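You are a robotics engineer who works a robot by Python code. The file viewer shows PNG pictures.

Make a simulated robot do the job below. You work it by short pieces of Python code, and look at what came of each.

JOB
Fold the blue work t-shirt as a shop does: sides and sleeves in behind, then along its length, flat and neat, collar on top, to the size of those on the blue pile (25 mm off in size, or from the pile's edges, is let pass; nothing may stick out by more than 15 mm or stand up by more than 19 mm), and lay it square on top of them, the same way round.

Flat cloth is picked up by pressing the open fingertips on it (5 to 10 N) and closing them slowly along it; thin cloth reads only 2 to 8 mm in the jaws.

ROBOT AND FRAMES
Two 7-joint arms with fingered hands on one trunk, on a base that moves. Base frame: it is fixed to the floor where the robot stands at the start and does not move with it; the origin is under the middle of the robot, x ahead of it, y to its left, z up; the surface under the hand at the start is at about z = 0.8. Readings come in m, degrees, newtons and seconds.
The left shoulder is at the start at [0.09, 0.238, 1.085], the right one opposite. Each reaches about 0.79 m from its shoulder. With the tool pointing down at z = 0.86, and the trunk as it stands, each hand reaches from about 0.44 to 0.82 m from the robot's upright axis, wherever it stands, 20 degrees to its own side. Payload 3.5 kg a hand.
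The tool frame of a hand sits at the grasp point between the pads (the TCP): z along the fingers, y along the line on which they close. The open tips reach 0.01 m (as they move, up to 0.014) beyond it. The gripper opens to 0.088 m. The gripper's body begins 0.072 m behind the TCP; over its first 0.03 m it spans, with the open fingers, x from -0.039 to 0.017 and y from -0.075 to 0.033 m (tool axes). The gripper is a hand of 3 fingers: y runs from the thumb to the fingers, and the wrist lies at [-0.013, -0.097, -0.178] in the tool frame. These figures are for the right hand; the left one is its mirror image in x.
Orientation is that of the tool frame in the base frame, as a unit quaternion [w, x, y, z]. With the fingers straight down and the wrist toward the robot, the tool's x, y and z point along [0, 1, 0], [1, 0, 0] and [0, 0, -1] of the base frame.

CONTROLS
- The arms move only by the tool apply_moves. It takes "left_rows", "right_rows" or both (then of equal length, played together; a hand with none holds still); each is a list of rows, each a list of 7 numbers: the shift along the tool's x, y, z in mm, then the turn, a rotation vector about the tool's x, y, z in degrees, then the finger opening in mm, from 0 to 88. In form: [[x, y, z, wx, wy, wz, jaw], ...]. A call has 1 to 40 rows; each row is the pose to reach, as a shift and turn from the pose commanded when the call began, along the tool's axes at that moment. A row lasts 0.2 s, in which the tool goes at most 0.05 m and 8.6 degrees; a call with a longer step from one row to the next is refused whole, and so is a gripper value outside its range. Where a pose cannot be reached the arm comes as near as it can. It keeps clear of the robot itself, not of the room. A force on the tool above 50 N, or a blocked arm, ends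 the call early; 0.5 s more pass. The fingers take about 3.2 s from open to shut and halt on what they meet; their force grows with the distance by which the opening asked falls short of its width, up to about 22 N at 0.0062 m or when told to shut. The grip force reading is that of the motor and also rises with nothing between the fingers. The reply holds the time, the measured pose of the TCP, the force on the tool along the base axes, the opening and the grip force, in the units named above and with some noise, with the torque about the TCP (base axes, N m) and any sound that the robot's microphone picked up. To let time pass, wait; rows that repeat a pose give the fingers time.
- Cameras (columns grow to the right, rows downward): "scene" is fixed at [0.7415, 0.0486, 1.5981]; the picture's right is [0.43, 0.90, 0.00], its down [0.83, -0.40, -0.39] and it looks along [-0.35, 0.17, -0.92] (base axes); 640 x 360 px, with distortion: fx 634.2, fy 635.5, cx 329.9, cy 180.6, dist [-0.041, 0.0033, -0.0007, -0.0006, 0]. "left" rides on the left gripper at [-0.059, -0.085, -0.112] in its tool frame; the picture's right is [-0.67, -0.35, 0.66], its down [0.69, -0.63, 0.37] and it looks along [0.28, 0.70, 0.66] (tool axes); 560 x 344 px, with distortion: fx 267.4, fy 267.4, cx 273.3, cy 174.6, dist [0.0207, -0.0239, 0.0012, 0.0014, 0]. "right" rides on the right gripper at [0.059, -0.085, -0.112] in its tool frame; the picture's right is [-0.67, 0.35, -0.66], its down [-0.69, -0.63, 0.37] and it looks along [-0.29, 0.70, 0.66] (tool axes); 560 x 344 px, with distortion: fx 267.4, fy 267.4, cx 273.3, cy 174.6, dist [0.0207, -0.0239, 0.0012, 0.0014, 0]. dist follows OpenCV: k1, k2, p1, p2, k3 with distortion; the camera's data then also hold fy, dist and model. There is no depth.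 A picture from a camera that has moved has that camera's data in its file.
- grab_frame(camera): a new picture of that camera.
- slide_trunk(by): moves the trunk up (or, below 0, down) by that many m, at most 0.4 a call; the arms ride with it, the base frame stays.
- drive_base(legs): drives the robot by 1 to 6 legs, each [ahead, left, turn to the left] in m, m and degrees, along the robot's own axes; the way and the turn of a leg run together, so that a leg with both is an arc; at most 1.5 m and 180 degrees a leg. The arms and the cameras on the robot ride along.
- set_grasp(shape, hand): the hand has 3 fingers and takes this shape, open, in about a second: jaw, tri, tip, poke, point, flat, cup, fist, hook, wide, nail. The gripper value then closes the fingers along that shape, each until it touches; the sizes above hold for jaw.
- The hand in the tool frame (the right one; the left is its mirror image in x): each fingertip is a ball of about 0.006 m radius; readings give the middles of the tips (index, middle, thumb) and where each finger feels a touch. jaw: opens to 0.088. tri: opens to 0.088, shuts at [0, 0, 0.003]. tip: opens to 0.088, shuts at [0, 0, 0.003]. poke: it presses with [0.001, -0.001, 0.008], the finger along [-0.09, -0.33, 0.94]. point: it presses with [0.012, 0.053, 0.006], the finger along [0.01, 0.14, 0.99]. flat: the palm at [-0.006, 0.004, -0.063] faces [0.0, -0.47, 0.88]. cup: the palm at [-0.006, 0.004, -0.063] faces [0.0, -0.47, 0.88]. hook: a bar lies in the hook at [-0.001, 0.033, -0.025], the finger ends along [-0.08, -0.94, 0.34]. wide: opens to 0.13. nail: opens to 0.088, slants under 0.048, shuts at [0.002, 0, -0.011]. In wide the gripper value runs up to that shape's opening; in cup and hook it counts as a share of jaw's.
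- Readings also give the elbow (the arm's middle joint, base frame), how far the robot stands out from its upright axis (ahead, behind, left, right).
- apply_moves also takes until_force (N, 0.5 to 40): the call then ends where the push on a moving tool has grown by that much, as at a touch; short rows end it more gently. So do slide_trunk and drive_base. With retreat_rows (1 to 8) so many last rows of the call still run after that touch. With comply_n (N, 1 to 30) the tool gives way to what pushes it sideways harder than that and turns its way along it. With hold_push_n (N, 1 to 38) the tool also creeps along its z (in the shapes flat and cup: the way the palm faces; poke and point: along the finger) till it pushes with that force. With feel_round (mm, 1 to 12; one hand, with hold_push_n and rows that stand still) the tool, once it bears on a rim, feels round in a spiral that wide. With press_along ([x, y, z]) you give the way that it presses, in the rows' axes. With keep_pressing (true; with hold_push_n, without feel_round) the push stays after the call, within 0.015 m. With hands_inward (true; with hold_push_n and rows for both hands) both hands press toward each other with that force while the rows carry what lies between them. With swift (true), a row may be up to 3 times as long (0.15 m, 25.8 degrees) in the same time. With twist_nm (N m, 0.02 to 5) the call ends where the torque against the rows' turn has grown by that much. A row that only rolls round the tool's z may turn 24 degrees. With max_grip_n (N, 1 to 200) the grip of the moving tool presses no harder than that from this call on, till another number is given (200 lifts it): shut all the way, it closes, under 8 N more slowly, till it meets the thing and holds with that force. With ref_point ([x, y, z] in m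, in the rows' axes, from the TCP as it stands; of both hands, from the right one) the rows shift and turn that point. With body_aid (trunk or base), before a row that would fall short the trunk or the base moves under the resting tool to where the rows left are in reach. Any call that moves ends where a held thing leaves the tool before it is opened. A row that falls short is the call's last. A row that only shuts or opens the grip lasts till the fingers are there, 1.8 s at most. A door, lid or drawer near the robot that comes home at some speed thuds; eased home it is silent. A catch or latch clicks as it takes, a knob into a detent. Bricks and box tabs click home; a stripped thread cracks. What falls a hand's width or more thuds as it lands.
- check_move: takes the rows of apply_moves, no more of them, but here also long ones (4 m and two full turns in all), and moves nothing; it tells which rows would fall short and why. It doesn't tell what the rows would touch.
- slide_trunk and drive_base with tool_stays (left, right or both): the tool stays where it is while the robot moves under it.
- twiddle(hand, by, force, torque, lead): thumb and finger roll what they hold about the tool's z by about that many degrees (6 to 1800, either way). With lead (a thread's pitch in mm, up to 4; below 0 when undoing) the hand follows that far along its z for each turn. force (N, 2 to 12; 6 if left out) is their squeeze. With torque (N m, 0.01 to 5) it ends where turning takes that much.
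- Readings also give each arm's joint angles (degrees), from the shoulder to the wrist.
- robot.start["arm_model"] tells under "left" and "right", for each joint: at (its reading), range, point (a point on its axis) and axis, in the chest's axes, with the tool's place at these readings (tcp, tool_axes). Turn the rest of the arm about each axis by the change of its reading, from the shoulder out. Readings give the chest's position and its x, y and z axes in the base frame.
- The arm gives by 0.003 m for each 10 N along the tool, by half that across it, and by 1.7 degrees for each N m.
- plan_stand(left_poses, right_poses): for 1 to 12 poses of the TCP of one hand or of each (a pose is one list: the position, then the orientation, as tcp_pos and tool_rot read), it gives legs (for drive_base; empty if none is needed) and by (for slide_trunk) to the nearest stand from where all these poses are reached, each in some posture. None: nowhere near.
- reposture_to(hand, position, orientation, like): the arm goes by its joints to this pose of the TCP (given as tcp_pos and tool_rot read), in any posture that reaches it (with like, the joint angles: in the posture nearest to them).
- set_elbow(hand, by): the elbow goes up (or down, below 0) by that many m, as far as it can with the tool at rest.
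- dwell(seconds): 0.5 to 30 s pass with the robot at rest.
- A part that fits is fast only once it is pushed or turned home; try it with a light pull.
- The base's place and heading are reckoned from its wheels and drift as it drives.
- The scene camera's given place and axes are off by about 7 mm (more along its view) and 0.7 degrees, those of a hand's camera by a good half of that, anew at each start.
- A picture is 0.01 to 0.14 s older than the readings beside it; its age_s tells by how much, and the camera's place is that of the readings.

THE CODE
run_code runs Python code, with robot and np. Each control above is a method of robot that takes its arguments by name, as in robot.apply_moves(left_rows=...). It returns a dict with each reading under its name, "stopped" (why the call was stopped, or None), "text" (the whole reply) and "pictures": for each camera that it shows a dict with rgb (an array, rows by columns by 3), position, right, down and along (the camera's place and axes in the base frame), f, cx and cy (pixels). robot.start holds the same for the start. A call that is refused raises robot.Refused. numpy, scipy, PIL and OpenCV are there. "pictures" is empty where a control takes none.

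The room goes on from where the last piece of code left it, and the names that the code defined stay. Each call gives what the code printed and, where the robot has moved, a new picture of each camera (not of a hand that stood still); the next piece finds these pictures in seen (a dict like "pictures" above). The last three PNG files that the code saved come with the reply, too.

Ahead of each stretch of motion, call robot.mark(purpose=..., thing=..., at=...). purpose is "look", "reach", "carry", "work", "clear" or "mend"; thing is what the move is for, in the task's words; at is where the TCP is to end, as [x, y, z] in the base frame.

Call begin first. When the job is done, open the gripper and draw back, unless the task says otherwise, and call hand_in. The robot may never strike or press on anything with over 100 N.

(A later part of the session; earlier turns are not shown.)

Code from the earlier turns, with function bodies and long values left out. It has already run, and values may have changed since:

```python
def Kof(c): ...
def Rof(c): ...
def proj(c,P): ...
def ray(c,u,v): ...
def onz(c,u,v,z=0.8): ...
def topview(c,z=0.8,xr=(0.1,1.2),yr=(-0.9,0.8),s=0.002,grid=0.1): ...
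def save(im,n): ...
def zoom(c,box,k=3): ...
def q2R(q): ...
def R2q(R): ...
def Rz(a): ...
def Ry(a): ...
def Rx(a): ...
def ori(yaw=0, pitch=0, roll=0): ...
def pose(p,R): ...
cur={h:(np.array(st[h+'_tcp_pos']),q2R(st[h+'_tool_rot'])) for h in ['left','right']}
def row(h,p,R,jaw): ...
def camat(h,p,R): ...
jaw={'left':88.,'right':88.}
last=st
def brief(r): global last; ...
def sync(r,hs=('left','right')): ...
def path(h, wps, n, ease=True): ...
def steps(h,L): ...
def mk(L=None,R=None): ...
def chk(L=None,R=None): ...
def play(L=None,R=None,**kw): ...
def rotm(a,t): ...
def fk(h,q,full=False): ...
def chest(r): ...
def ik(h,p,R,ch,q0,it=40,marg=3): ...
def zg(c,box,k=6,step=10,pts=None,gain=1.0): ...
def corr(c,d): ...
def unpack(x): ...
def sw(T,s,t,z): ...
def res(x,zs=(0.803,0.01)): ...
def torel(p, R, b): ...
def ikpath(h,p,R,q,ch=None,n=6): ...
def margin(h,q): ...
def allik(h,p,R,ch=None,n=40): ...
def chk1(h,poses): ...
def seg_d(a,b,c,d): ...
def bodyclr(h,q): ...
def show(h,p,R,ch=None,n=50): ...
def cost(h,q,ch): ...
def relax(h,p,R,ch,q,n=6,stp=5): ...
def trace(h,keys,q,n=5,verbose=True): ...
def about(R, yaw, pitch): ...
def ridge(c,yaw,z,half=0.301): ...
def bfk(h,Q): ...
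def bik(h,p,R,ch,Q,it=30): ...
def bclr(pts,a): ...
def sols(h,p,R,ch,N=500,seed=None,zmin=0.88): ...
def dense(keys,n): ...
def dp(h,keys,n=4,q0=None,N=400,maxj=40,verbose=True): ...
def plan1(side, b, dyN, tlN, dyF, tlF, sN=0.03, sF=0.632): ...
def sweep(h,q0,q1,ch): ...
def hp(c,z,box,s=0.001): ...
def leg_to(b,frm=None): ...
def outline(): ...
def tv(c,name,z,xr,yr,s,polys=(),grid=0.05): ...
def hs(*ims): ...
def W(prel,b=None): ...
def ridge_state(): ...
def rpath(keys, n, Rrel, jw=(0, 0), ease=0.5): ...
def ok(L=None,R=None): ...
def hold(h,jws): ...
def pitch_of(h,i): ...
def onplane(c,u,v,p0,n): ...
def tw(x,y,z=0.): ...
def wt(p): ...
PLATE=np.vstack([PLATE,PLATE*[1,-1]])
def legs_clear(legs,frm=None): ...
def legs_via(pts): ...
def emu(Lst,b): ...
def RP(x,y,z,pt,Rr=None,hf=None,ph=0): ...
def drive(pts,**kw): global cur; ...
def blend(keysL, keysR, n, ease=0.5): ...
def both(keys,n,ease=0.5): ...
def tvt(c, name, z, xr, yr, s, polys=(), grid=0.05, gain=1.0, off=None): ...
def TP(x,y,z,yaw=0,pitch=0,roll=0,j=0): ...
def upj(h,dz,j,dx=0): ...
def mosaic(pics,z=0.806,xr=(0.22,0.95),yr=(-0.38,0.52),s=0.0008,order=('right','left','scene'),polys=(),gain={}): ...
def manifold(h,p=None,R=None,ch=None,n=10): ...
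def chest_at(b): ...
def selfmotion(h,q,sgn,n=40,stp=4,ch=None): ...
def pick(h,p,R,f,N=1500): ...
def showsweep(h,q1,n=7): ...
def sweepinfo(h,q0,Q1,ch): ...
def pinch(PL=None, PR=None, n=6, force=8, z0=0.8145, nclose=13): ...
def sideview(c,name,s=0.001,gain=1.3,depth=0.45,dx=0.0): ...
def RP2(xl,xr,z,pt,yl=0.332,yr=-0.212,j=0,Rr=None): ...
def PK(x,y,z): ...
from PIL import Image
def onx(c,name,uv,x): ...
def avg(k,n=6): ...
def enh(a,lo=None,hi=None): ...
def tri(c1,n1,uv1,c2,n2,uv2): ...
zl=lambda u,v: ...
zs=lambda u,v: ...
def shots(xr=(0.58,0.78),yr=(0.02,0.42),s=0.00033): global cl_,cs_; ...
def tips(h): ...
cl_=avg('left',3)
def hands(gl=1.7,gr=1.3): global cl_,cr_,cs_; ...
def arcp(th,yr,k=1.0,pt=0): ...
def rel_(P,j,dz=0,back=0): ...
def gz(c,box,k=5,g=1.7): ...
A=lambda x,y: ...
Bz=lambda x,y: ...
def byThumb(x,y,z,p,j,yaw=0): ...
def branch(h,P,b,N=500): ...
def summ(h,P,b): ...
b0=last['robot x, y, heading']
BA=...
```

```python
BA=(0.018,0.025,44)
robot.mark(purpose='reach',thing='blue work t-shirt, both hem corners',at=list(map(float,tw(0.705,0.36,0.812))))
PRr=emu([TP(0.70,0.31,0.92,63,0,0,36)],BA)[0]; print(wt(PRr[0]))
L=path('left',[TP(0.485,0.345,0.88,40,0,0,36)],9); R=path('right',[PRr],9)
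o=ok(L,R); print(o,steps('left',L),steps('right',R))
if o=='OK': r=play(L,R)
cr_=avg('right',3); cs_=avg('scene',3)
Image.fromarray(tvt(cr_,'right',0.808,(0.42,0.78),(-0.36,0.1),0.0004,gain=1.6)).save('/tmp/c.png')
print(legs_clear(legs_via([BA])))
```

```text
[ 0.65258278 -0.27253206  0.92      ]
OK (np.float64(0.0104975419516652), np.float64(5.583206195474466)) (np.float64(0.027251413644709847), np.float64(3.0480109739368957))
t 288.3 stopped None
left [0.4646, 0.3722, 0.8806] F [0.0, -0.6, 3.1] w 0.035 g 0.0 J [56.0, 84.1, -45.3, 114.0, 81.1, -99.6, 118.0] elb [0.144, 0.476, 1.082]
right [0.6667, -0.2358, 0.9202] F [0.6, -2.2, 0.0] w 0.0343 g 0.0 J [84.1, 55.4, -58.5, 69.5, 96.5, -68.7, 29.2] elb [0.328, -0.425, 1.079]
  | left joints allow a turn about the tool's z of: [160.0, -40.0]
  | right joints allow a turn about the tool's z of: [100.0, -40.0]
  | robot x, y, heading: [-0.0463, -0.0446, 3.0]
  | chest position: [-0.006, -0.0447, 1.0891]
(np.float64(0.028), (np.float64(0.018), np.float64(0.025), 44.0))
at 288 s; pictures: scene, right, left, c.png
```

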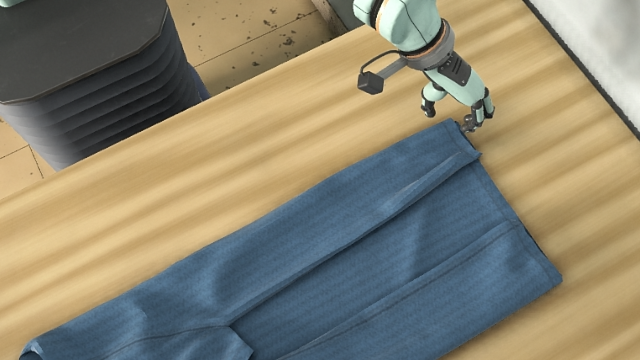

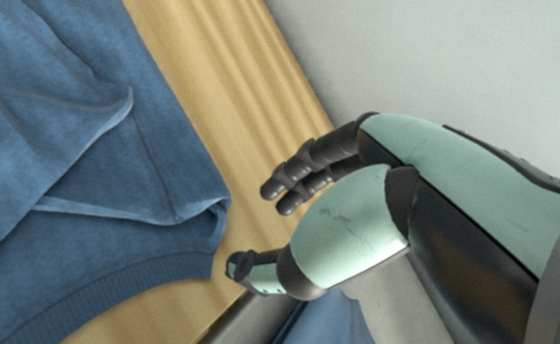

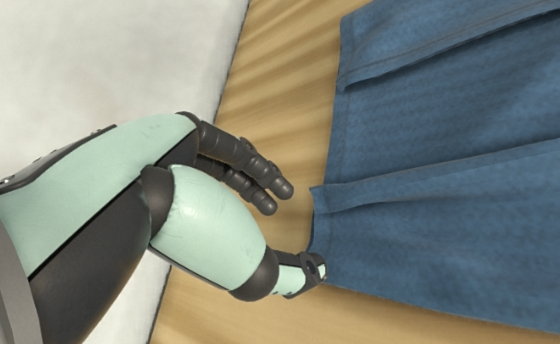

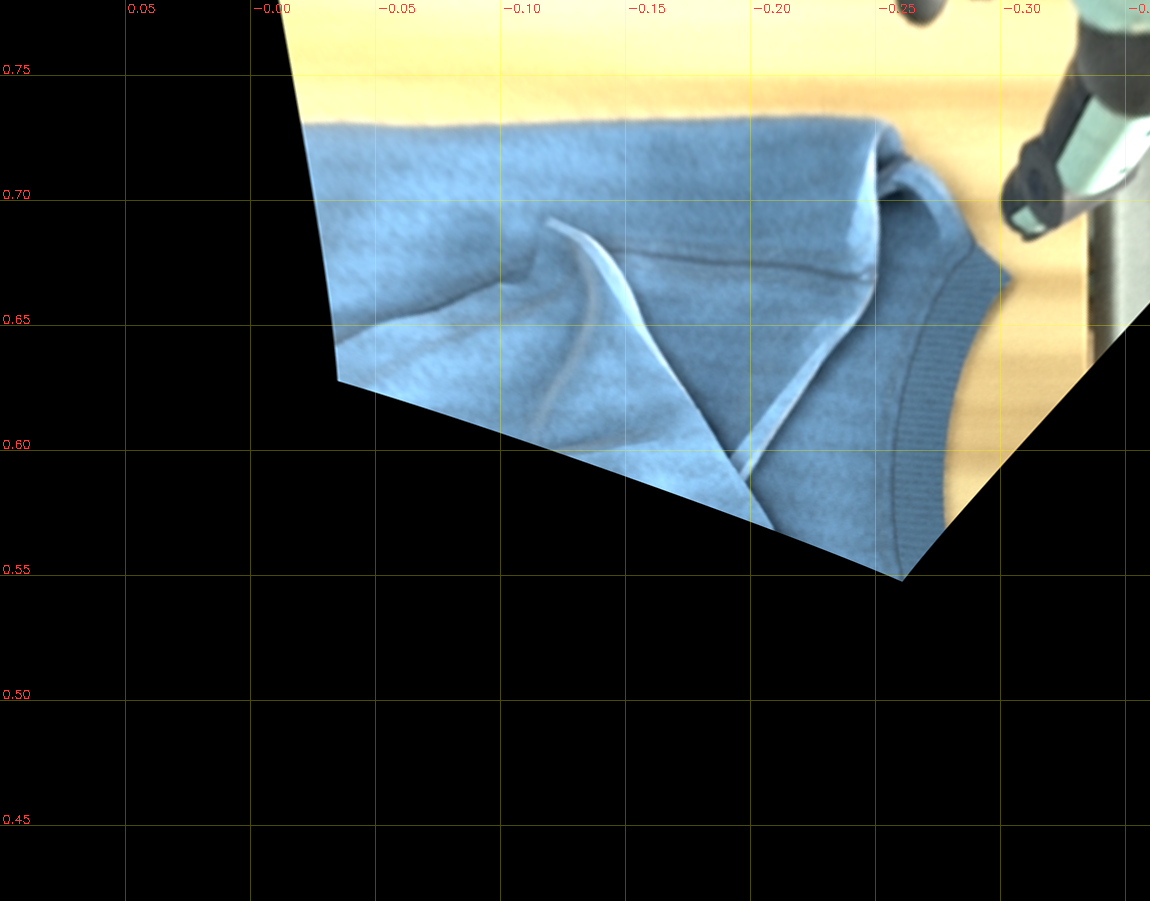

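```python
r=drive([BA],tool_stays='left')
print(wt(cur['left'][0]),wt(cur['right'][0]))
if not r['stopped']:
    L=path('left',[TP(0.484,0.358,0.85,42,0.5,0,36)],6); R=path('right',[TP(0.703,0.358,0.85,66,0.5,0,36)],6)
    o=ok(L,R); print(o)
    if o=='OK': r=play(L,R)
hands(gr=1.4)
def tipviews(xl,yl,xr_,yr_,z=0.808,s=0.0003):
    a=tvt(cl_,'left',z,(xl-0.08,xl+0.08),(yl-0.085,yl+0.085),s,polys=tips('left'),gain=1.6,grid=0.02)
    b=tvt(cr_,'right',z,(xr_-0.08,xr_+0.08),(yr_-0.085,yr_+0.085),s,polys=tips('right'),gain=1.5,grid=0.02)
    n=min(len(a),len(b)); Image.fromarray(np.hstack([a[:n],b[:n]])).save('/tmp/c.png')
tipviews(0.485,0.35,0.70,0.35)
Image.fromarray(tvt(cs_,'scene',0.808,(0.35,0.8),(-0.35,0.45),0.0007,gain=1.3,polys=tips('left')+tips('right'))).save('/tmp/b.png')
```

```text
t 294.6 stopped None
left [0.4644, 0.3735, 0.8802] F [-0.4, -1.0, 0.9] w 0.0354 g 0.0 J [85.7, 20.6, -61.0, 88.5, 74.2, -112.2, 112.9] elb [0.138, 0.461, 1.021]
right [0.6811, 0.3477, 0.9199] F [1.4, 0.0, -0.5] w 0.0343 g 0.0 J [84.1, 55.5, -58.5, 69.6, 96.4, -68.7, 29.3] elb [0.549, -0.017, 1.079]
  | robot x, y, heading: [0.0219, 0.025, 44.5]
  | chest position: [0.0486, 0.0499, 1.0891]
[0.48482785 0.34657116 0.8802    ] [0.69971665 0.30852733 0.9199    ]
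OK
t 296.9 stopped None
left [0.4616, 0.3861, 0.8502] F [0.4, -1.7, 2.6] w 0.0354 g 0.1 J [82.6, 20.9, -62.6, 87.5, 69.3, -108.9, 112.7] elb [0.13, 0.462, 1.004]
right [0.6803, 0.3986, 0.8506] F [0.4, -0.8, -0.3] w 0.0343 g 0.0 J [82.4, 41.6, -58.2, 51.6, 92.8, -60.6, 16.5] elb [0.525, 0.043, 1.042]
  | left joints allow a turn about the tool's z of: [130.0, -50.0]
  | right joints allow a turn about the tool's z of: [80.0, -20.0]
  | robot x, y, heading: [0.0219, 0.025, 44.5]
  | chest position: [0.0484, 0.0505, 1.0891]
at 297 s; pictures: scene, right, left, a.png, c.png, b.png
```

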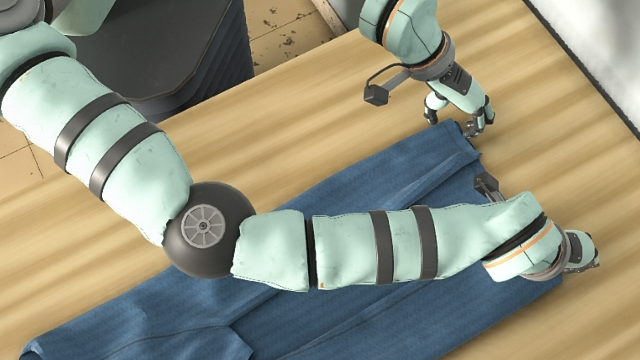

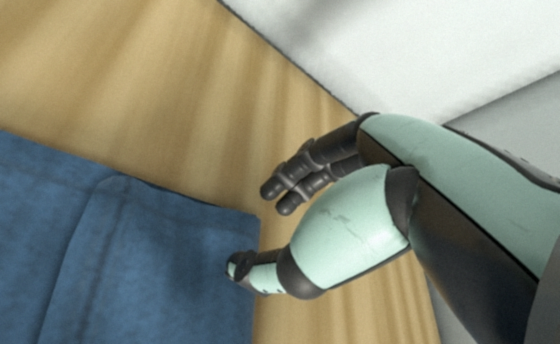

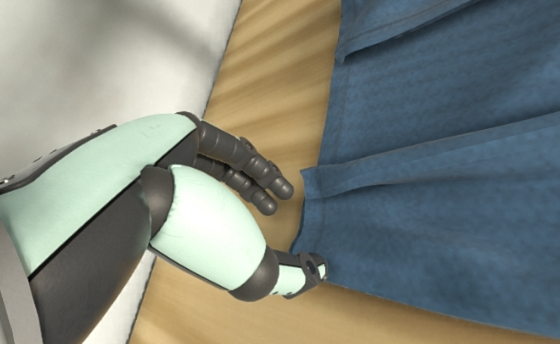

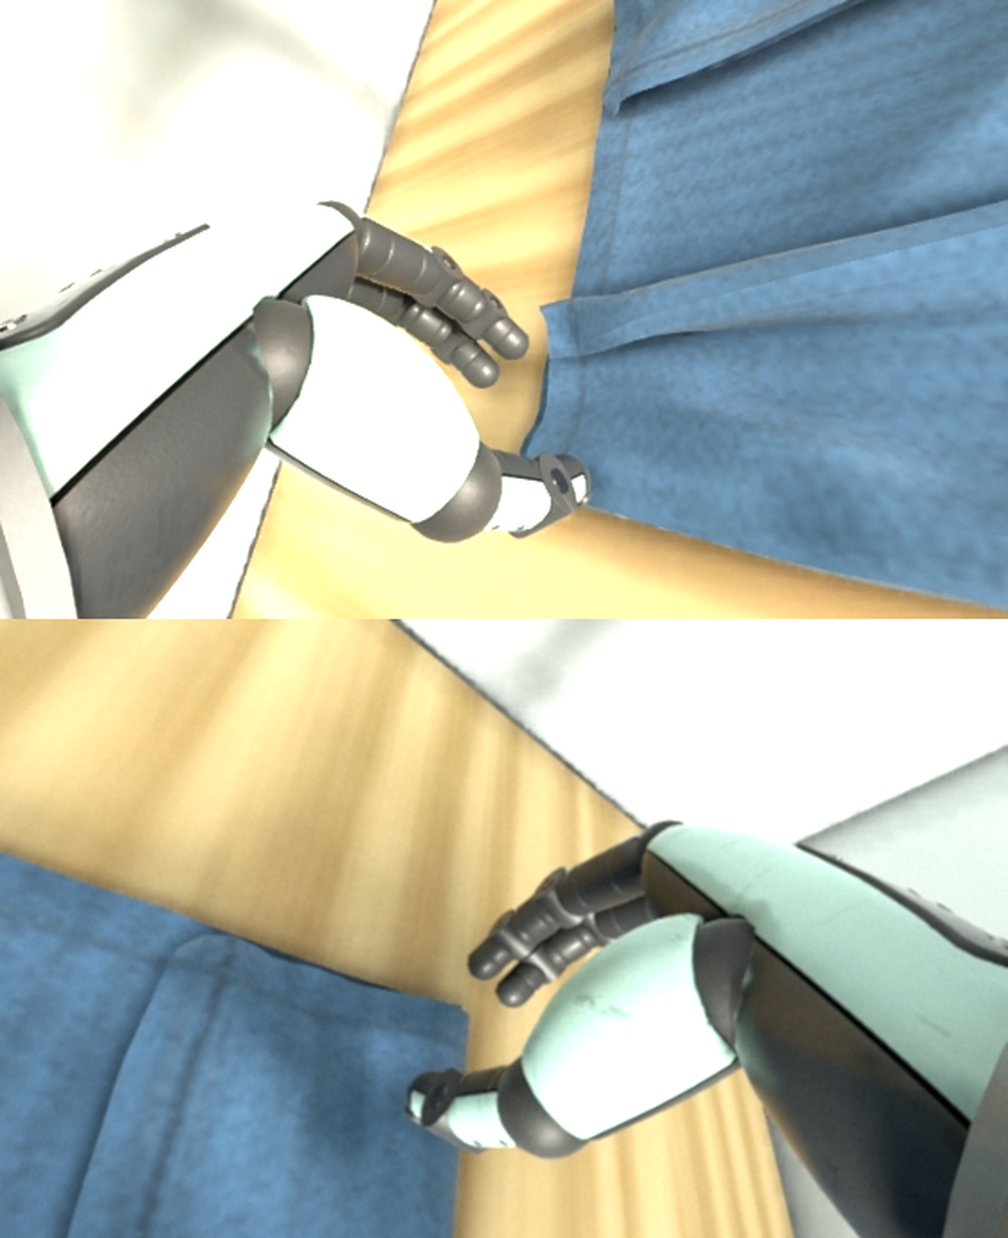

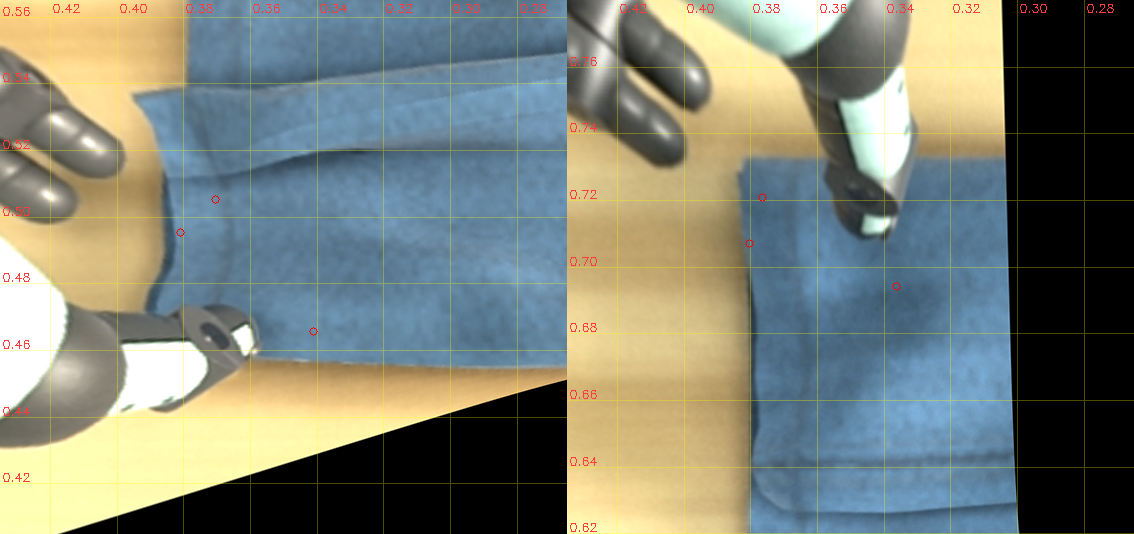

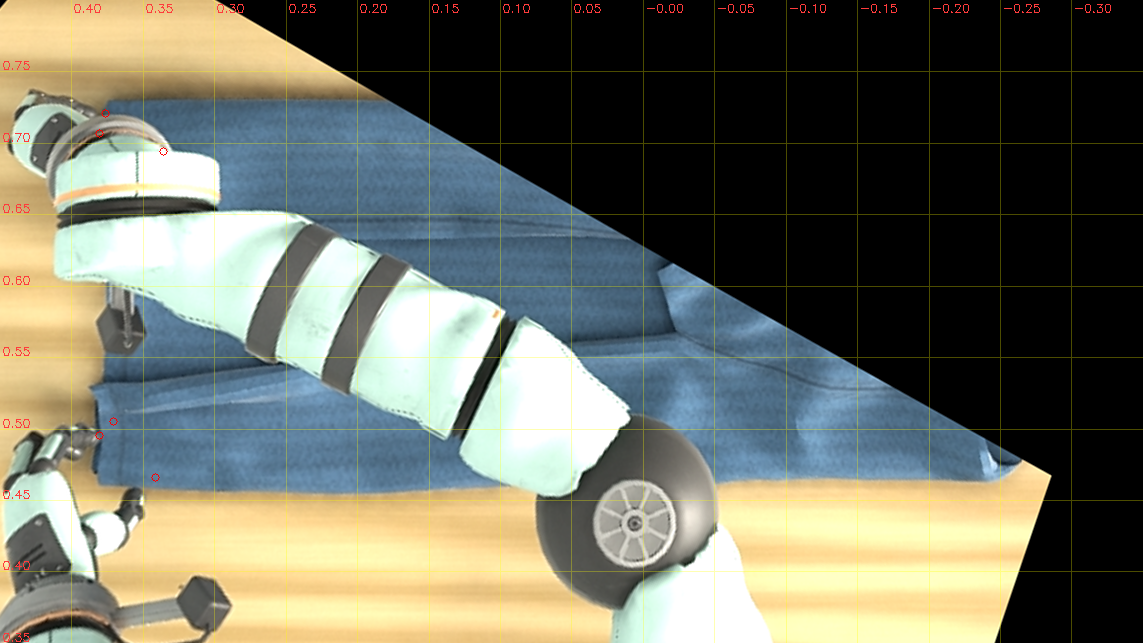

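```python
kk=[(TP(0.484,0.355,0.812,42),TP(0.703,0.353,0.812,66)),(TP(0.484,0.325,0.885,42,5),TP(0.703,0.325,0.885,68,5)),(TP(0.484,0.26,0.97,42,8),TP(0.703,0.26,0.97,70,8)),(TP(0.484,0.18,1.045,42,8),TP(0.703,0.18,1.045,72,8))]
L,R=both(kk,24); print(ok(L,R))
zs_=[0.84,0.831,0.823,0.8175,0.8145,0.8135,0.8135,0.8135,0.8135,0.8135]
L=[TP(0.484+0.002*min(1,(i+1)/3),0.358-0.002*min(1,(i+1)/3),z,42,0.5,0,38) for i,z in enumerate(zs_)]
R=[TP(0.703,0.358-0.004*min(1,(i+1)/3),z,66,0.5,0,38) for i,z in enumerate(zs_)]
r=play(L,R,hold_push_n=8.5)
print(wt(cur['left'][0]),wt(cur['right'][0]))
```

```text
OK
t 299.4 stopped None
left [0.4633, 0.3844, 0.8179] F [0.9, -1.8, 2.3] w 0.0367 g 0.1 J [80.0, 19.4, -64.6, 84.9, 64.3, -104.3, 111.1] elb [0.128, 0.455, 0.988]
right [0.6809, 0.3945, 0.8143] F [2.5, 0.7, 7.4] w 0.0377 g 0.1 J [79.2, 39.7, -57.9, 49.4, 90.4, -56.4, 13.4] elb [0.521, 0.043, 1.023]
  | left joints allow a turn about the tool's z of: [120.0, -60.0]
  | right joints allow a turn about the tool's z of: [80.0, -20.0]
  | robot x, y, heading: [0.0219, 0.025, 44.5]
  | chest position: [0.0475, 0.0496, 1.0891]
[0.48434757 0.35751599 0.8179    ] [0.70217019 0.35526339 0.8143    ]
at 299 s; pictures: scene, right, left
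```

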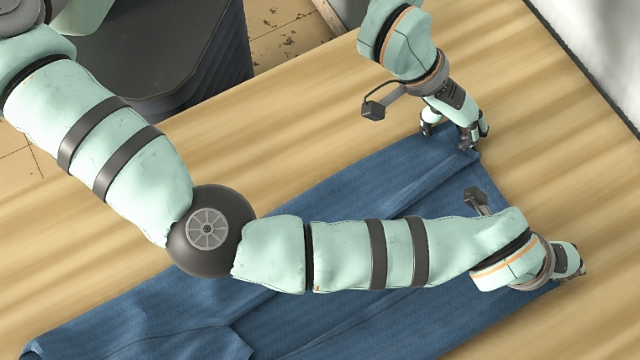

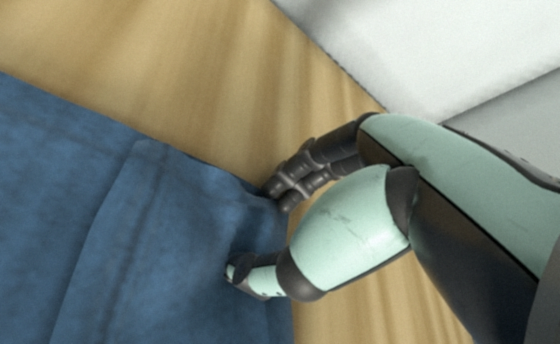

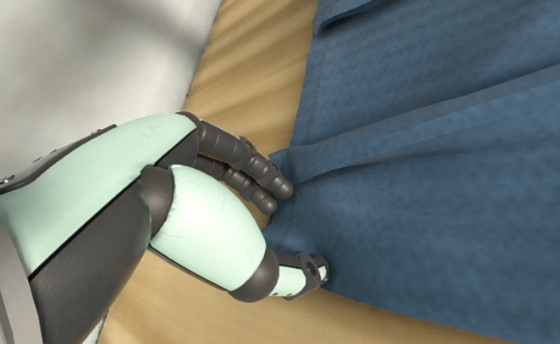

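```python
L=[TP(0.486,0.356,z,42,0.5,0,38) for z in (0.8145,0.813,0.813,0.813)]; R=hold('right',[38]*4)
r=play(L,R,hold_push_n=8.5)
if cur['left'][0][2]<0.8155:
    js=list(np.linspace(38,0,11)[1:])+[0,0]
    def cls(h,js,sh,j0):
        p,Rm=cur[h]; u=Rm[:,1].copy(); u[2]=0; u/=np.linalg.norm(u)
        return [(p+u*sh*(1-j/j0),Rm,float(j)) for j in js]
    r=play(cls('left',js,-0.008,38),cls('right',js,-0.008,38),hold_push_n=8.5)
hands(gr=1.5)
print(wt(cur['left'][0]),wt(cur['right'][0]))
```

```text
t 300.7 stopped None
left [0.4646, 0.3828, 0.8135] F [-0.1, -0.1, 6.9] w 0.0381 g 0.1 J [79.7, 18.8, -65.0, 84.2, 63.1, -103.5, 111.0] elb [0.129, 0.453, 0.985]
right [0.6805, 0.3948, 0.8144] F [2.3, 0.6, 9.3] w 0.0371 g 0.1 J [79.2, 39.5, -57.8, 49.0, 90.4, -56.2, 13.1] elb [0.52, 0.044, 1.022]
  | left joints allow a turn about the tool's z of: [120.0, -60.0]
  | right joints allow a turn about the tool's z of: [80.0, -20.0]
  | robot x, y, heading: [0.0219, 0.025, 44.5]
  | chest position: [0.0465, 0.0493, 1.0893]
t 303.6 stopped stopped in row 8 (left hand): the held thing left the tool; the commanded pose is now the measured one
left [0.462, 0.3794, 0.8124] F [1.0, 0.6, 5.6] w 0.0061 g 18.8 J [79.3, 18.9, -65.1, 85.4, 63.1, -104.6, 112.2] elb [0.128, 0.453, 0.983]
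right [0.6781, 0.3895, 0.8126] F [0.3, -1.6, 3.3] w 0.0116 g 20.6 J [78.2, 41.1, -57.9, 52.2, 89.6, -56.2, 14.9] elb [0.524, 0.035, 1.021]
  | left joints allow a turn about the tool's z of: [130.0, -60.0]
  | right joints allow a turn about the tool's z of: [80.0, -20.0]
  | robot x, y, heading: [0.0219, 0.0249, 44.5]
  | chest position: [0.0474, 0.0495, 1.0891]
  | stopped in row 8 (left hand): the held thing left the tool; the commanded pose is now the measured one
[0.4827662  0.35259773 0.8124    ] [0.69909123 0.35043018 0.8126    ]
at 305 s; pictures: scene, right, left, a.png
```

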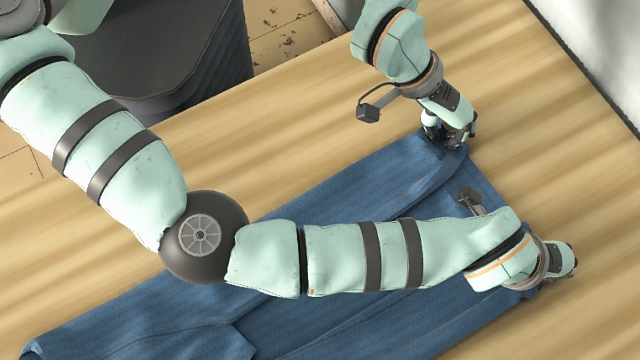

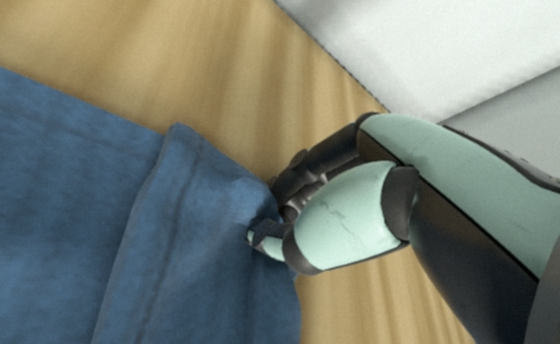

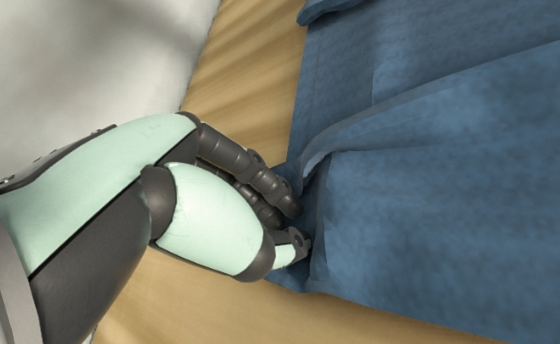

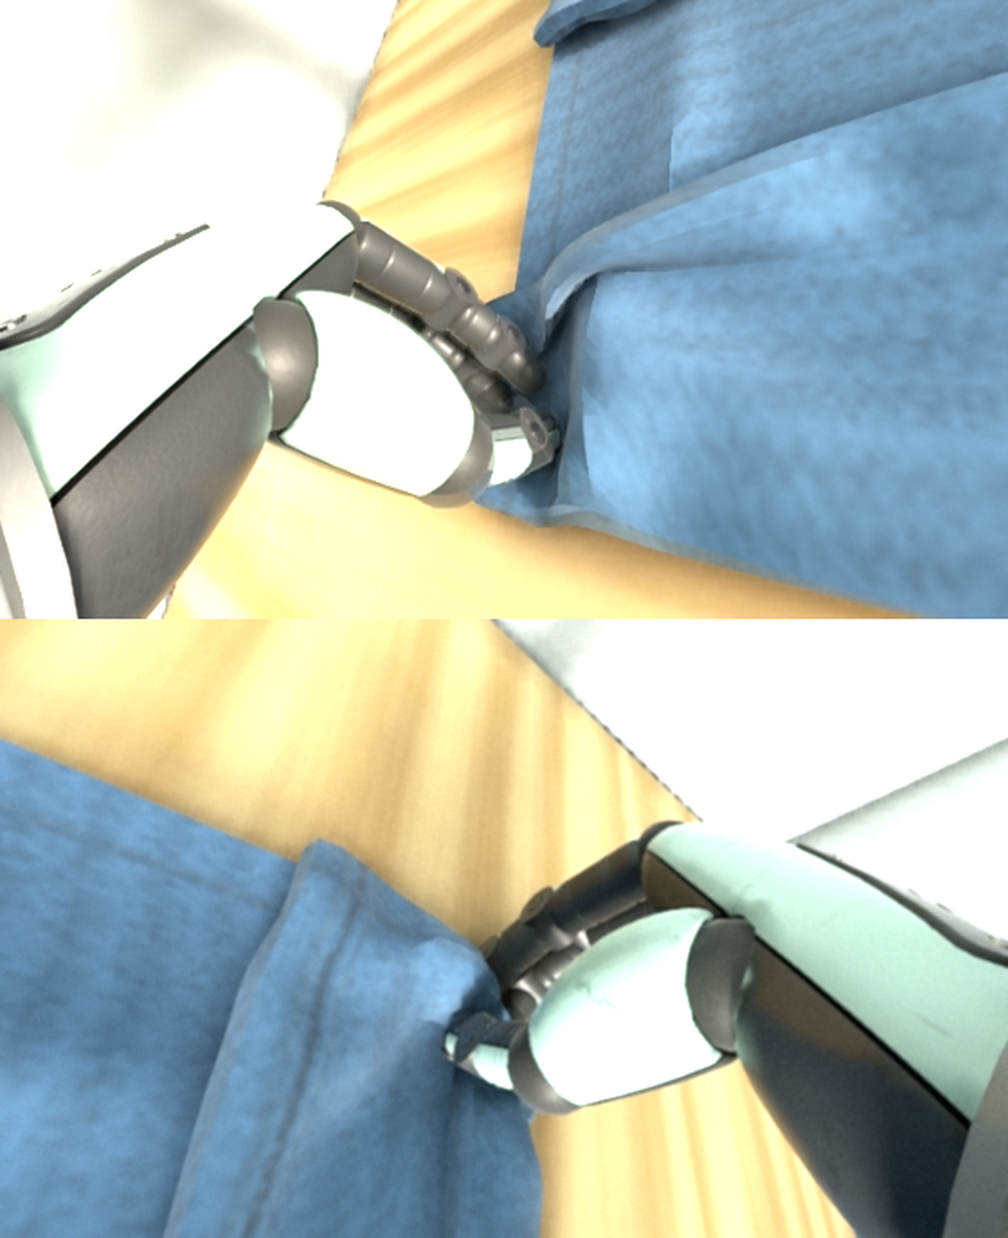

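```python
robot.mark(purpose='mend',thing='blue work t-shirt, near hem corner',at=list(map(float,tw(0.483,0.355,0.812))))
L=[TP(0.483,0.3526,0.822,42,0.5,0,6)]+[TP(0.483,0.3526+0.004*t,0.83+0.012*t,42+18*t,0.5,0,6+36*t) for t in np.linspace(1/7,1,7)]
print(ok(L,None))
r=play(L,None)
hands(gr=1.5); tipviews(0.485,0.35,0.70,0.35)
```

```text
OK
t 306.6 stopped None
left [0.4619, 0.383, 0.8403] F [0.6, -0.4, 2.6] w 0.0405 g 0.1 J [82.5, 13.8, -61.7, 80.2, 73.0, -124.1, 134.1] elb [0.151, 0.433, 0.994]
right [0.6782, 0.3901, 0.8137] F [0.7, -0.1, 6.3] w 0.0068 g 0.2 J [78.3, 41.1, -57.9, 52.3, 89.7, -56.2, 15.0] elb [0.524, 0.035, 1.021]
  | left joints allow a turn about the tool's z of: [140.0, -30.0]
  | robot x, y, heading: [0.0219, 0.025, 44.5]
  | chest position: [0.0474, 0.0499, 1.0891]
at 307 s; pictures: scene, left, a.png, c.png
```

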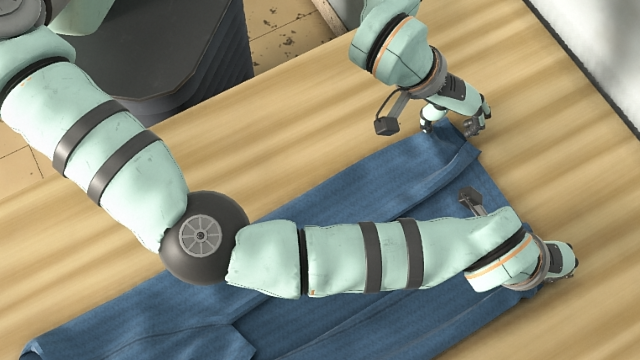

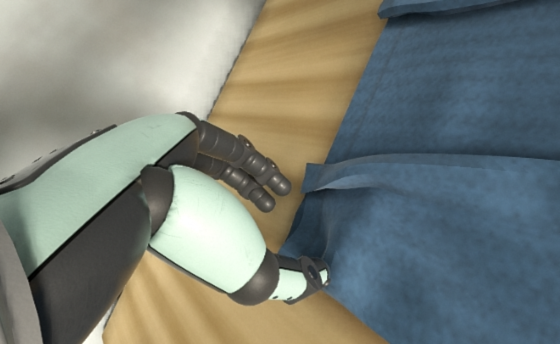

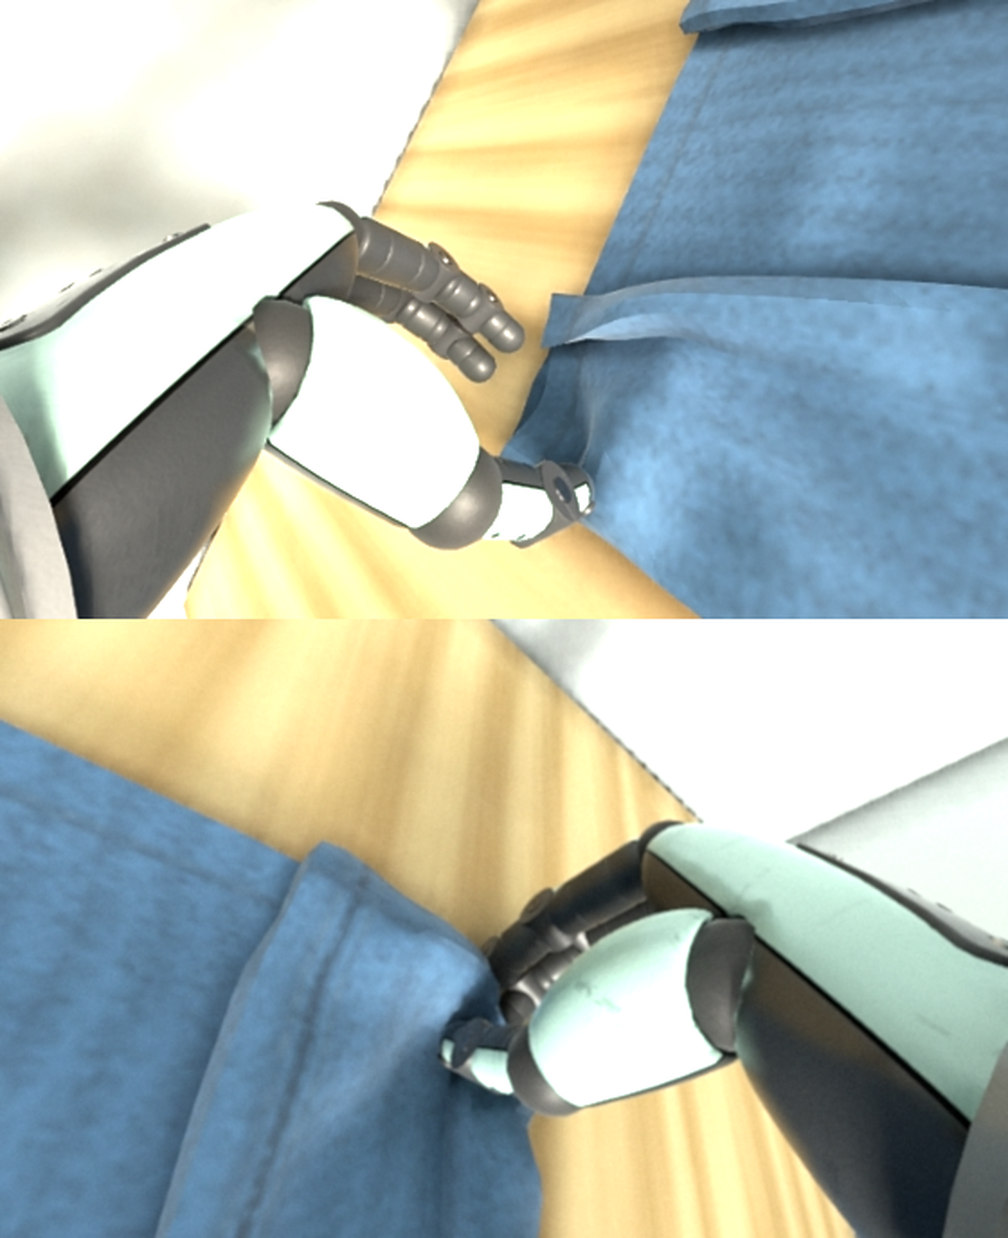

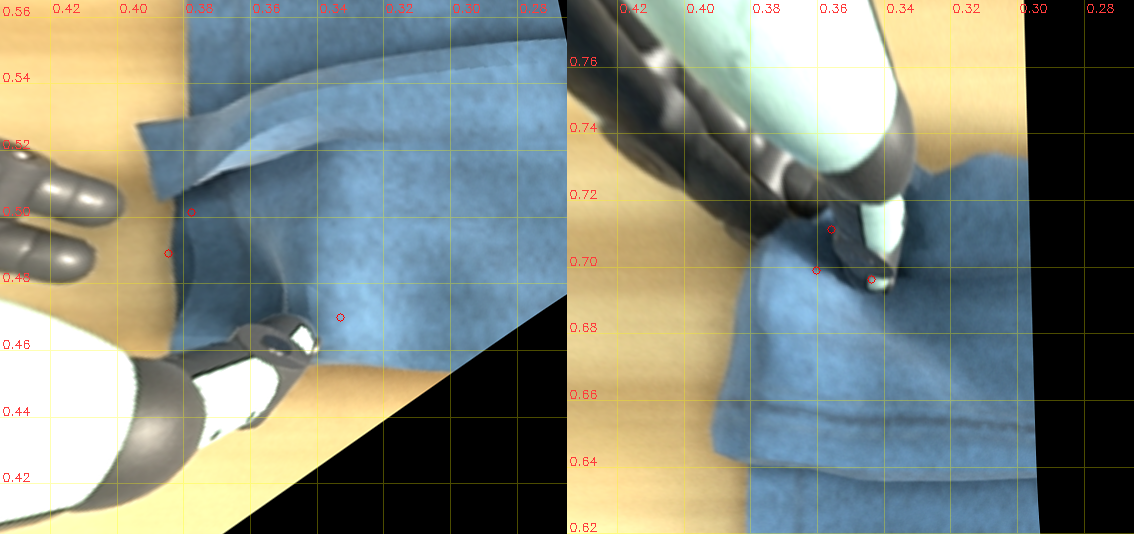

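```python
jaw['right']=0
zs_=[0.832,0.824,0.818,0.815,0.813,0.812,0.812,0.812,0.812]
L=[TP(0.483+0.003*min(1,(i+1)/3),0.3566+0.001*min(1,(i+1)/3),z,60,0,0,42) for i,z in enumerate(zs_)]
R=hold('right',[4,0,0,0,0,0,0,0,0])
r=play(L,R,hold_push_n=8.5)
if cur['left'][0][2]>0.8145: r=play([TP(0.486,0.3576,z,60,0,0,42) for z in (0.8135,0.813,0.813,0.813)],None,hold_push_n=8.5)
if cur['left'][0][2]<0.815:
    js=list(np.linspace(42,0,12)[1:])+[0,0]
    r=play(cls('left',js,-0.010,42),None,hold_push_n=8.5)
hands(gr=1.5)
print(wt(cur['left'][0]),wt(cur['right'][0]))
```

```text
t 308.9 stopped None
left [0.4648, 0.3842, 0.8145] F [-0.7, 0.4, 3.8] w 0.0411 g 0.0 J [80.8, 12.8, -63.3, 77.1, 68.7, -118.8, 131.2] elb [0.15, 0.428, 0.984]
right [0.6783, 0.3898, 0.8132] F [0.8, -2.3, 8.3] w 0.0048 g 22.2 J [78.2, 40.9, -57.9, 51.9, 89.6, -56.1, 14.7] elb [0.523, 0.036, 1.021]
  | left joints allow a turn about the tool's z of: [140.0, -40.0]
  | right joints allow a turn about the tool's z of: [80.0, -20.0]
  | robot x, y, heading: [0.0219, 0.025, 44.5]
  | chest position: [0.0469, 0.0492, 1.0892]
t 314.4 stopped None
left [0.4598, 0.3757, 0.8124] F [0.8, -0.9, 9.8] w 0.0088 g 22.2 J [80.0, 12.5, -63.5, 78.9, 69.0, -120.7, 133.4] elb [0.148, 0.427, 0.98]
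right [0.678, 0.3898, 0.8133] F [1.2, -2.3, 7.4] w 0.0048 g 22.9 J [78.2, 40.9, -57.9, 51.9, 89.6, -56.1, 14.7] elb [0.523, 0.036, 1.021]
  | left joints allow a turn about the tool's z of: [140.0, -40.0]
  | robot x, y, heading: [0.0219, 0.025, 44.5]
  | chest position: [0.0466, 0.049, 1.0892]
[0.48035997 0.34902841 0.8124    ] [0.69930792 0.35071836 0.8132    ]
at 315 s; pictures: scene, left, a.png
```

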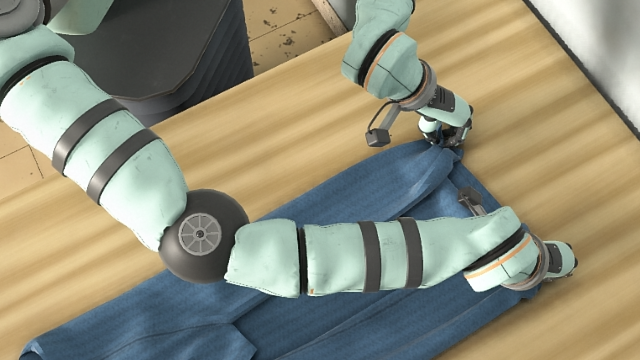

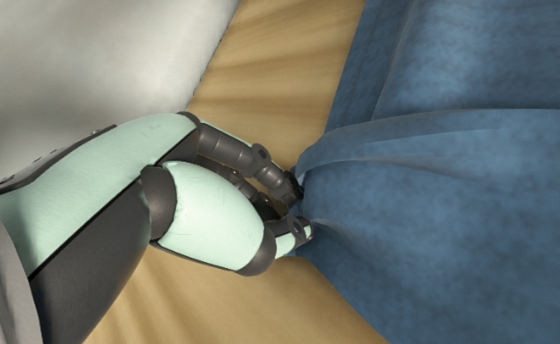

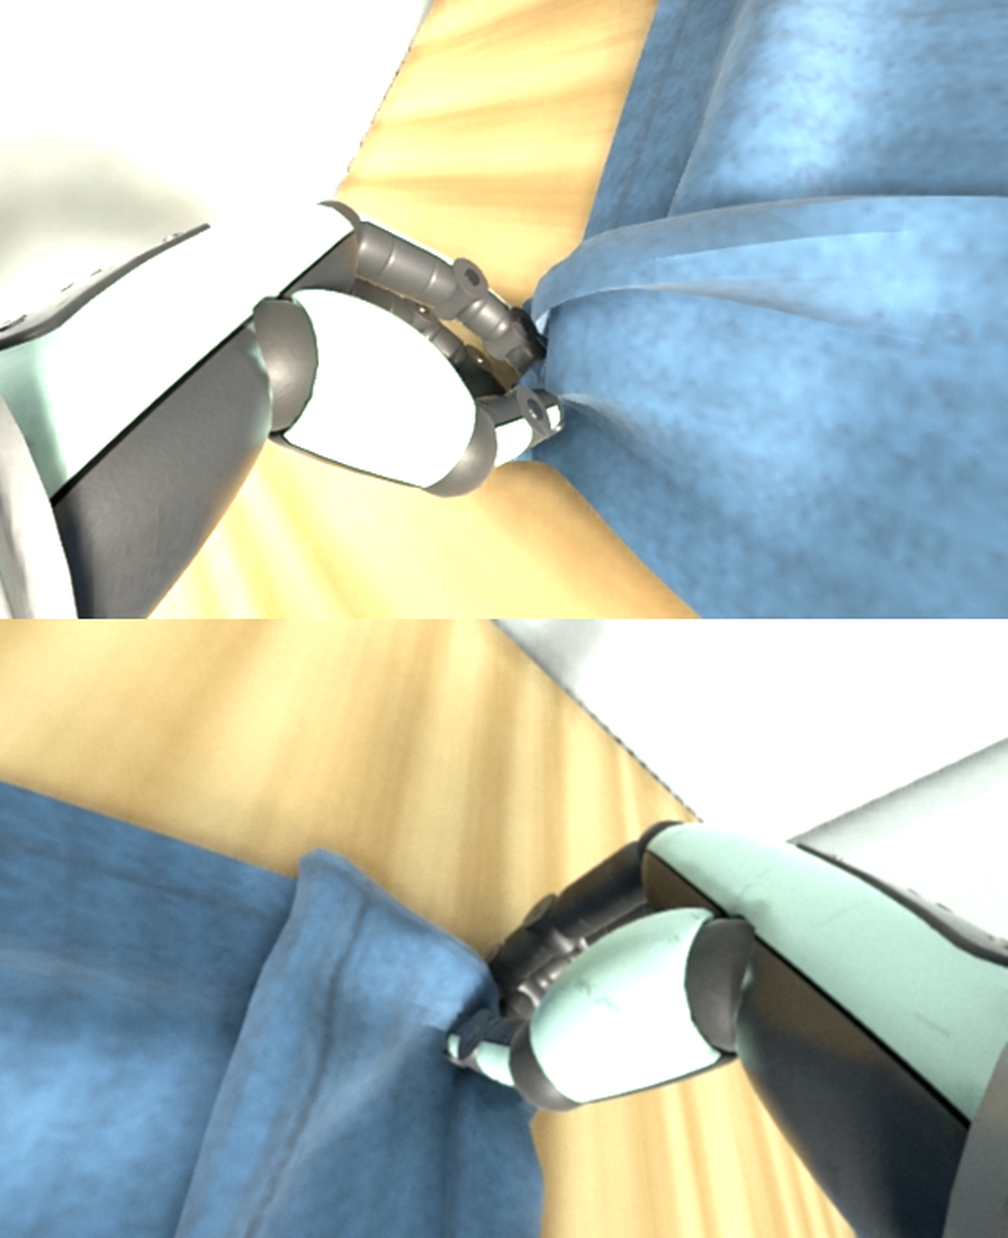

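```python
robot.mark(purpose='work',thing='blue work t-shirt, folded along its length',at=list(map(float,tw(0.70,-0.23,0.835))))
kk=[(TP(0.481,0.348,0.835,58,1),TP(0.7005,0.349,0.835,66,1)),(TP(0.482,0.322,0.89,50,5),TP(0.702,0.322,0.89,68,5))]
L,R=both(kk,8); o=ok(L,R); print(o)
if o=='OK': r=play(L,R)
hands(gr=1.5)
Image.fromarray(np.clip(cs_['rgb']*1.3,0,255).astype(np.uint8)).resize((1280,720),Image.LANCZOS).save('/tmp/b.png')
```

```text
OK
t 317.1 stopped None
left [0.464, 0.3484, 0.8868] F [-0.3, 0.0, 1.8] w 0.0031 g 22.2 J [85.1, 13.7, -60.0, 88.4, 74.9, -129.0, 132.0] elb [0.157, 0.432, 1.008]
right [0.6827, 0.3612, 0.8861] F [0.6, 0.3, -0.8] w 0.0044 g 22.2 J [78.1, 52.5, -54.0, 67.6, 92.7, -60.7, 19.1] elb [0.545, -0.015, 1.048]
  | left joints allow a turn about the tool's z of: [150.0, -30.0]
  | right joints allow a turn about the tool's z of: [110.0, -40.0]
  | robot x, y, heading: [0.0219, 0.025, 44.5]
  | chest position: [0.0486, 0.0498, 1.0891]
at 317 s; pictures: scene, right, left, a.png, b.png
```

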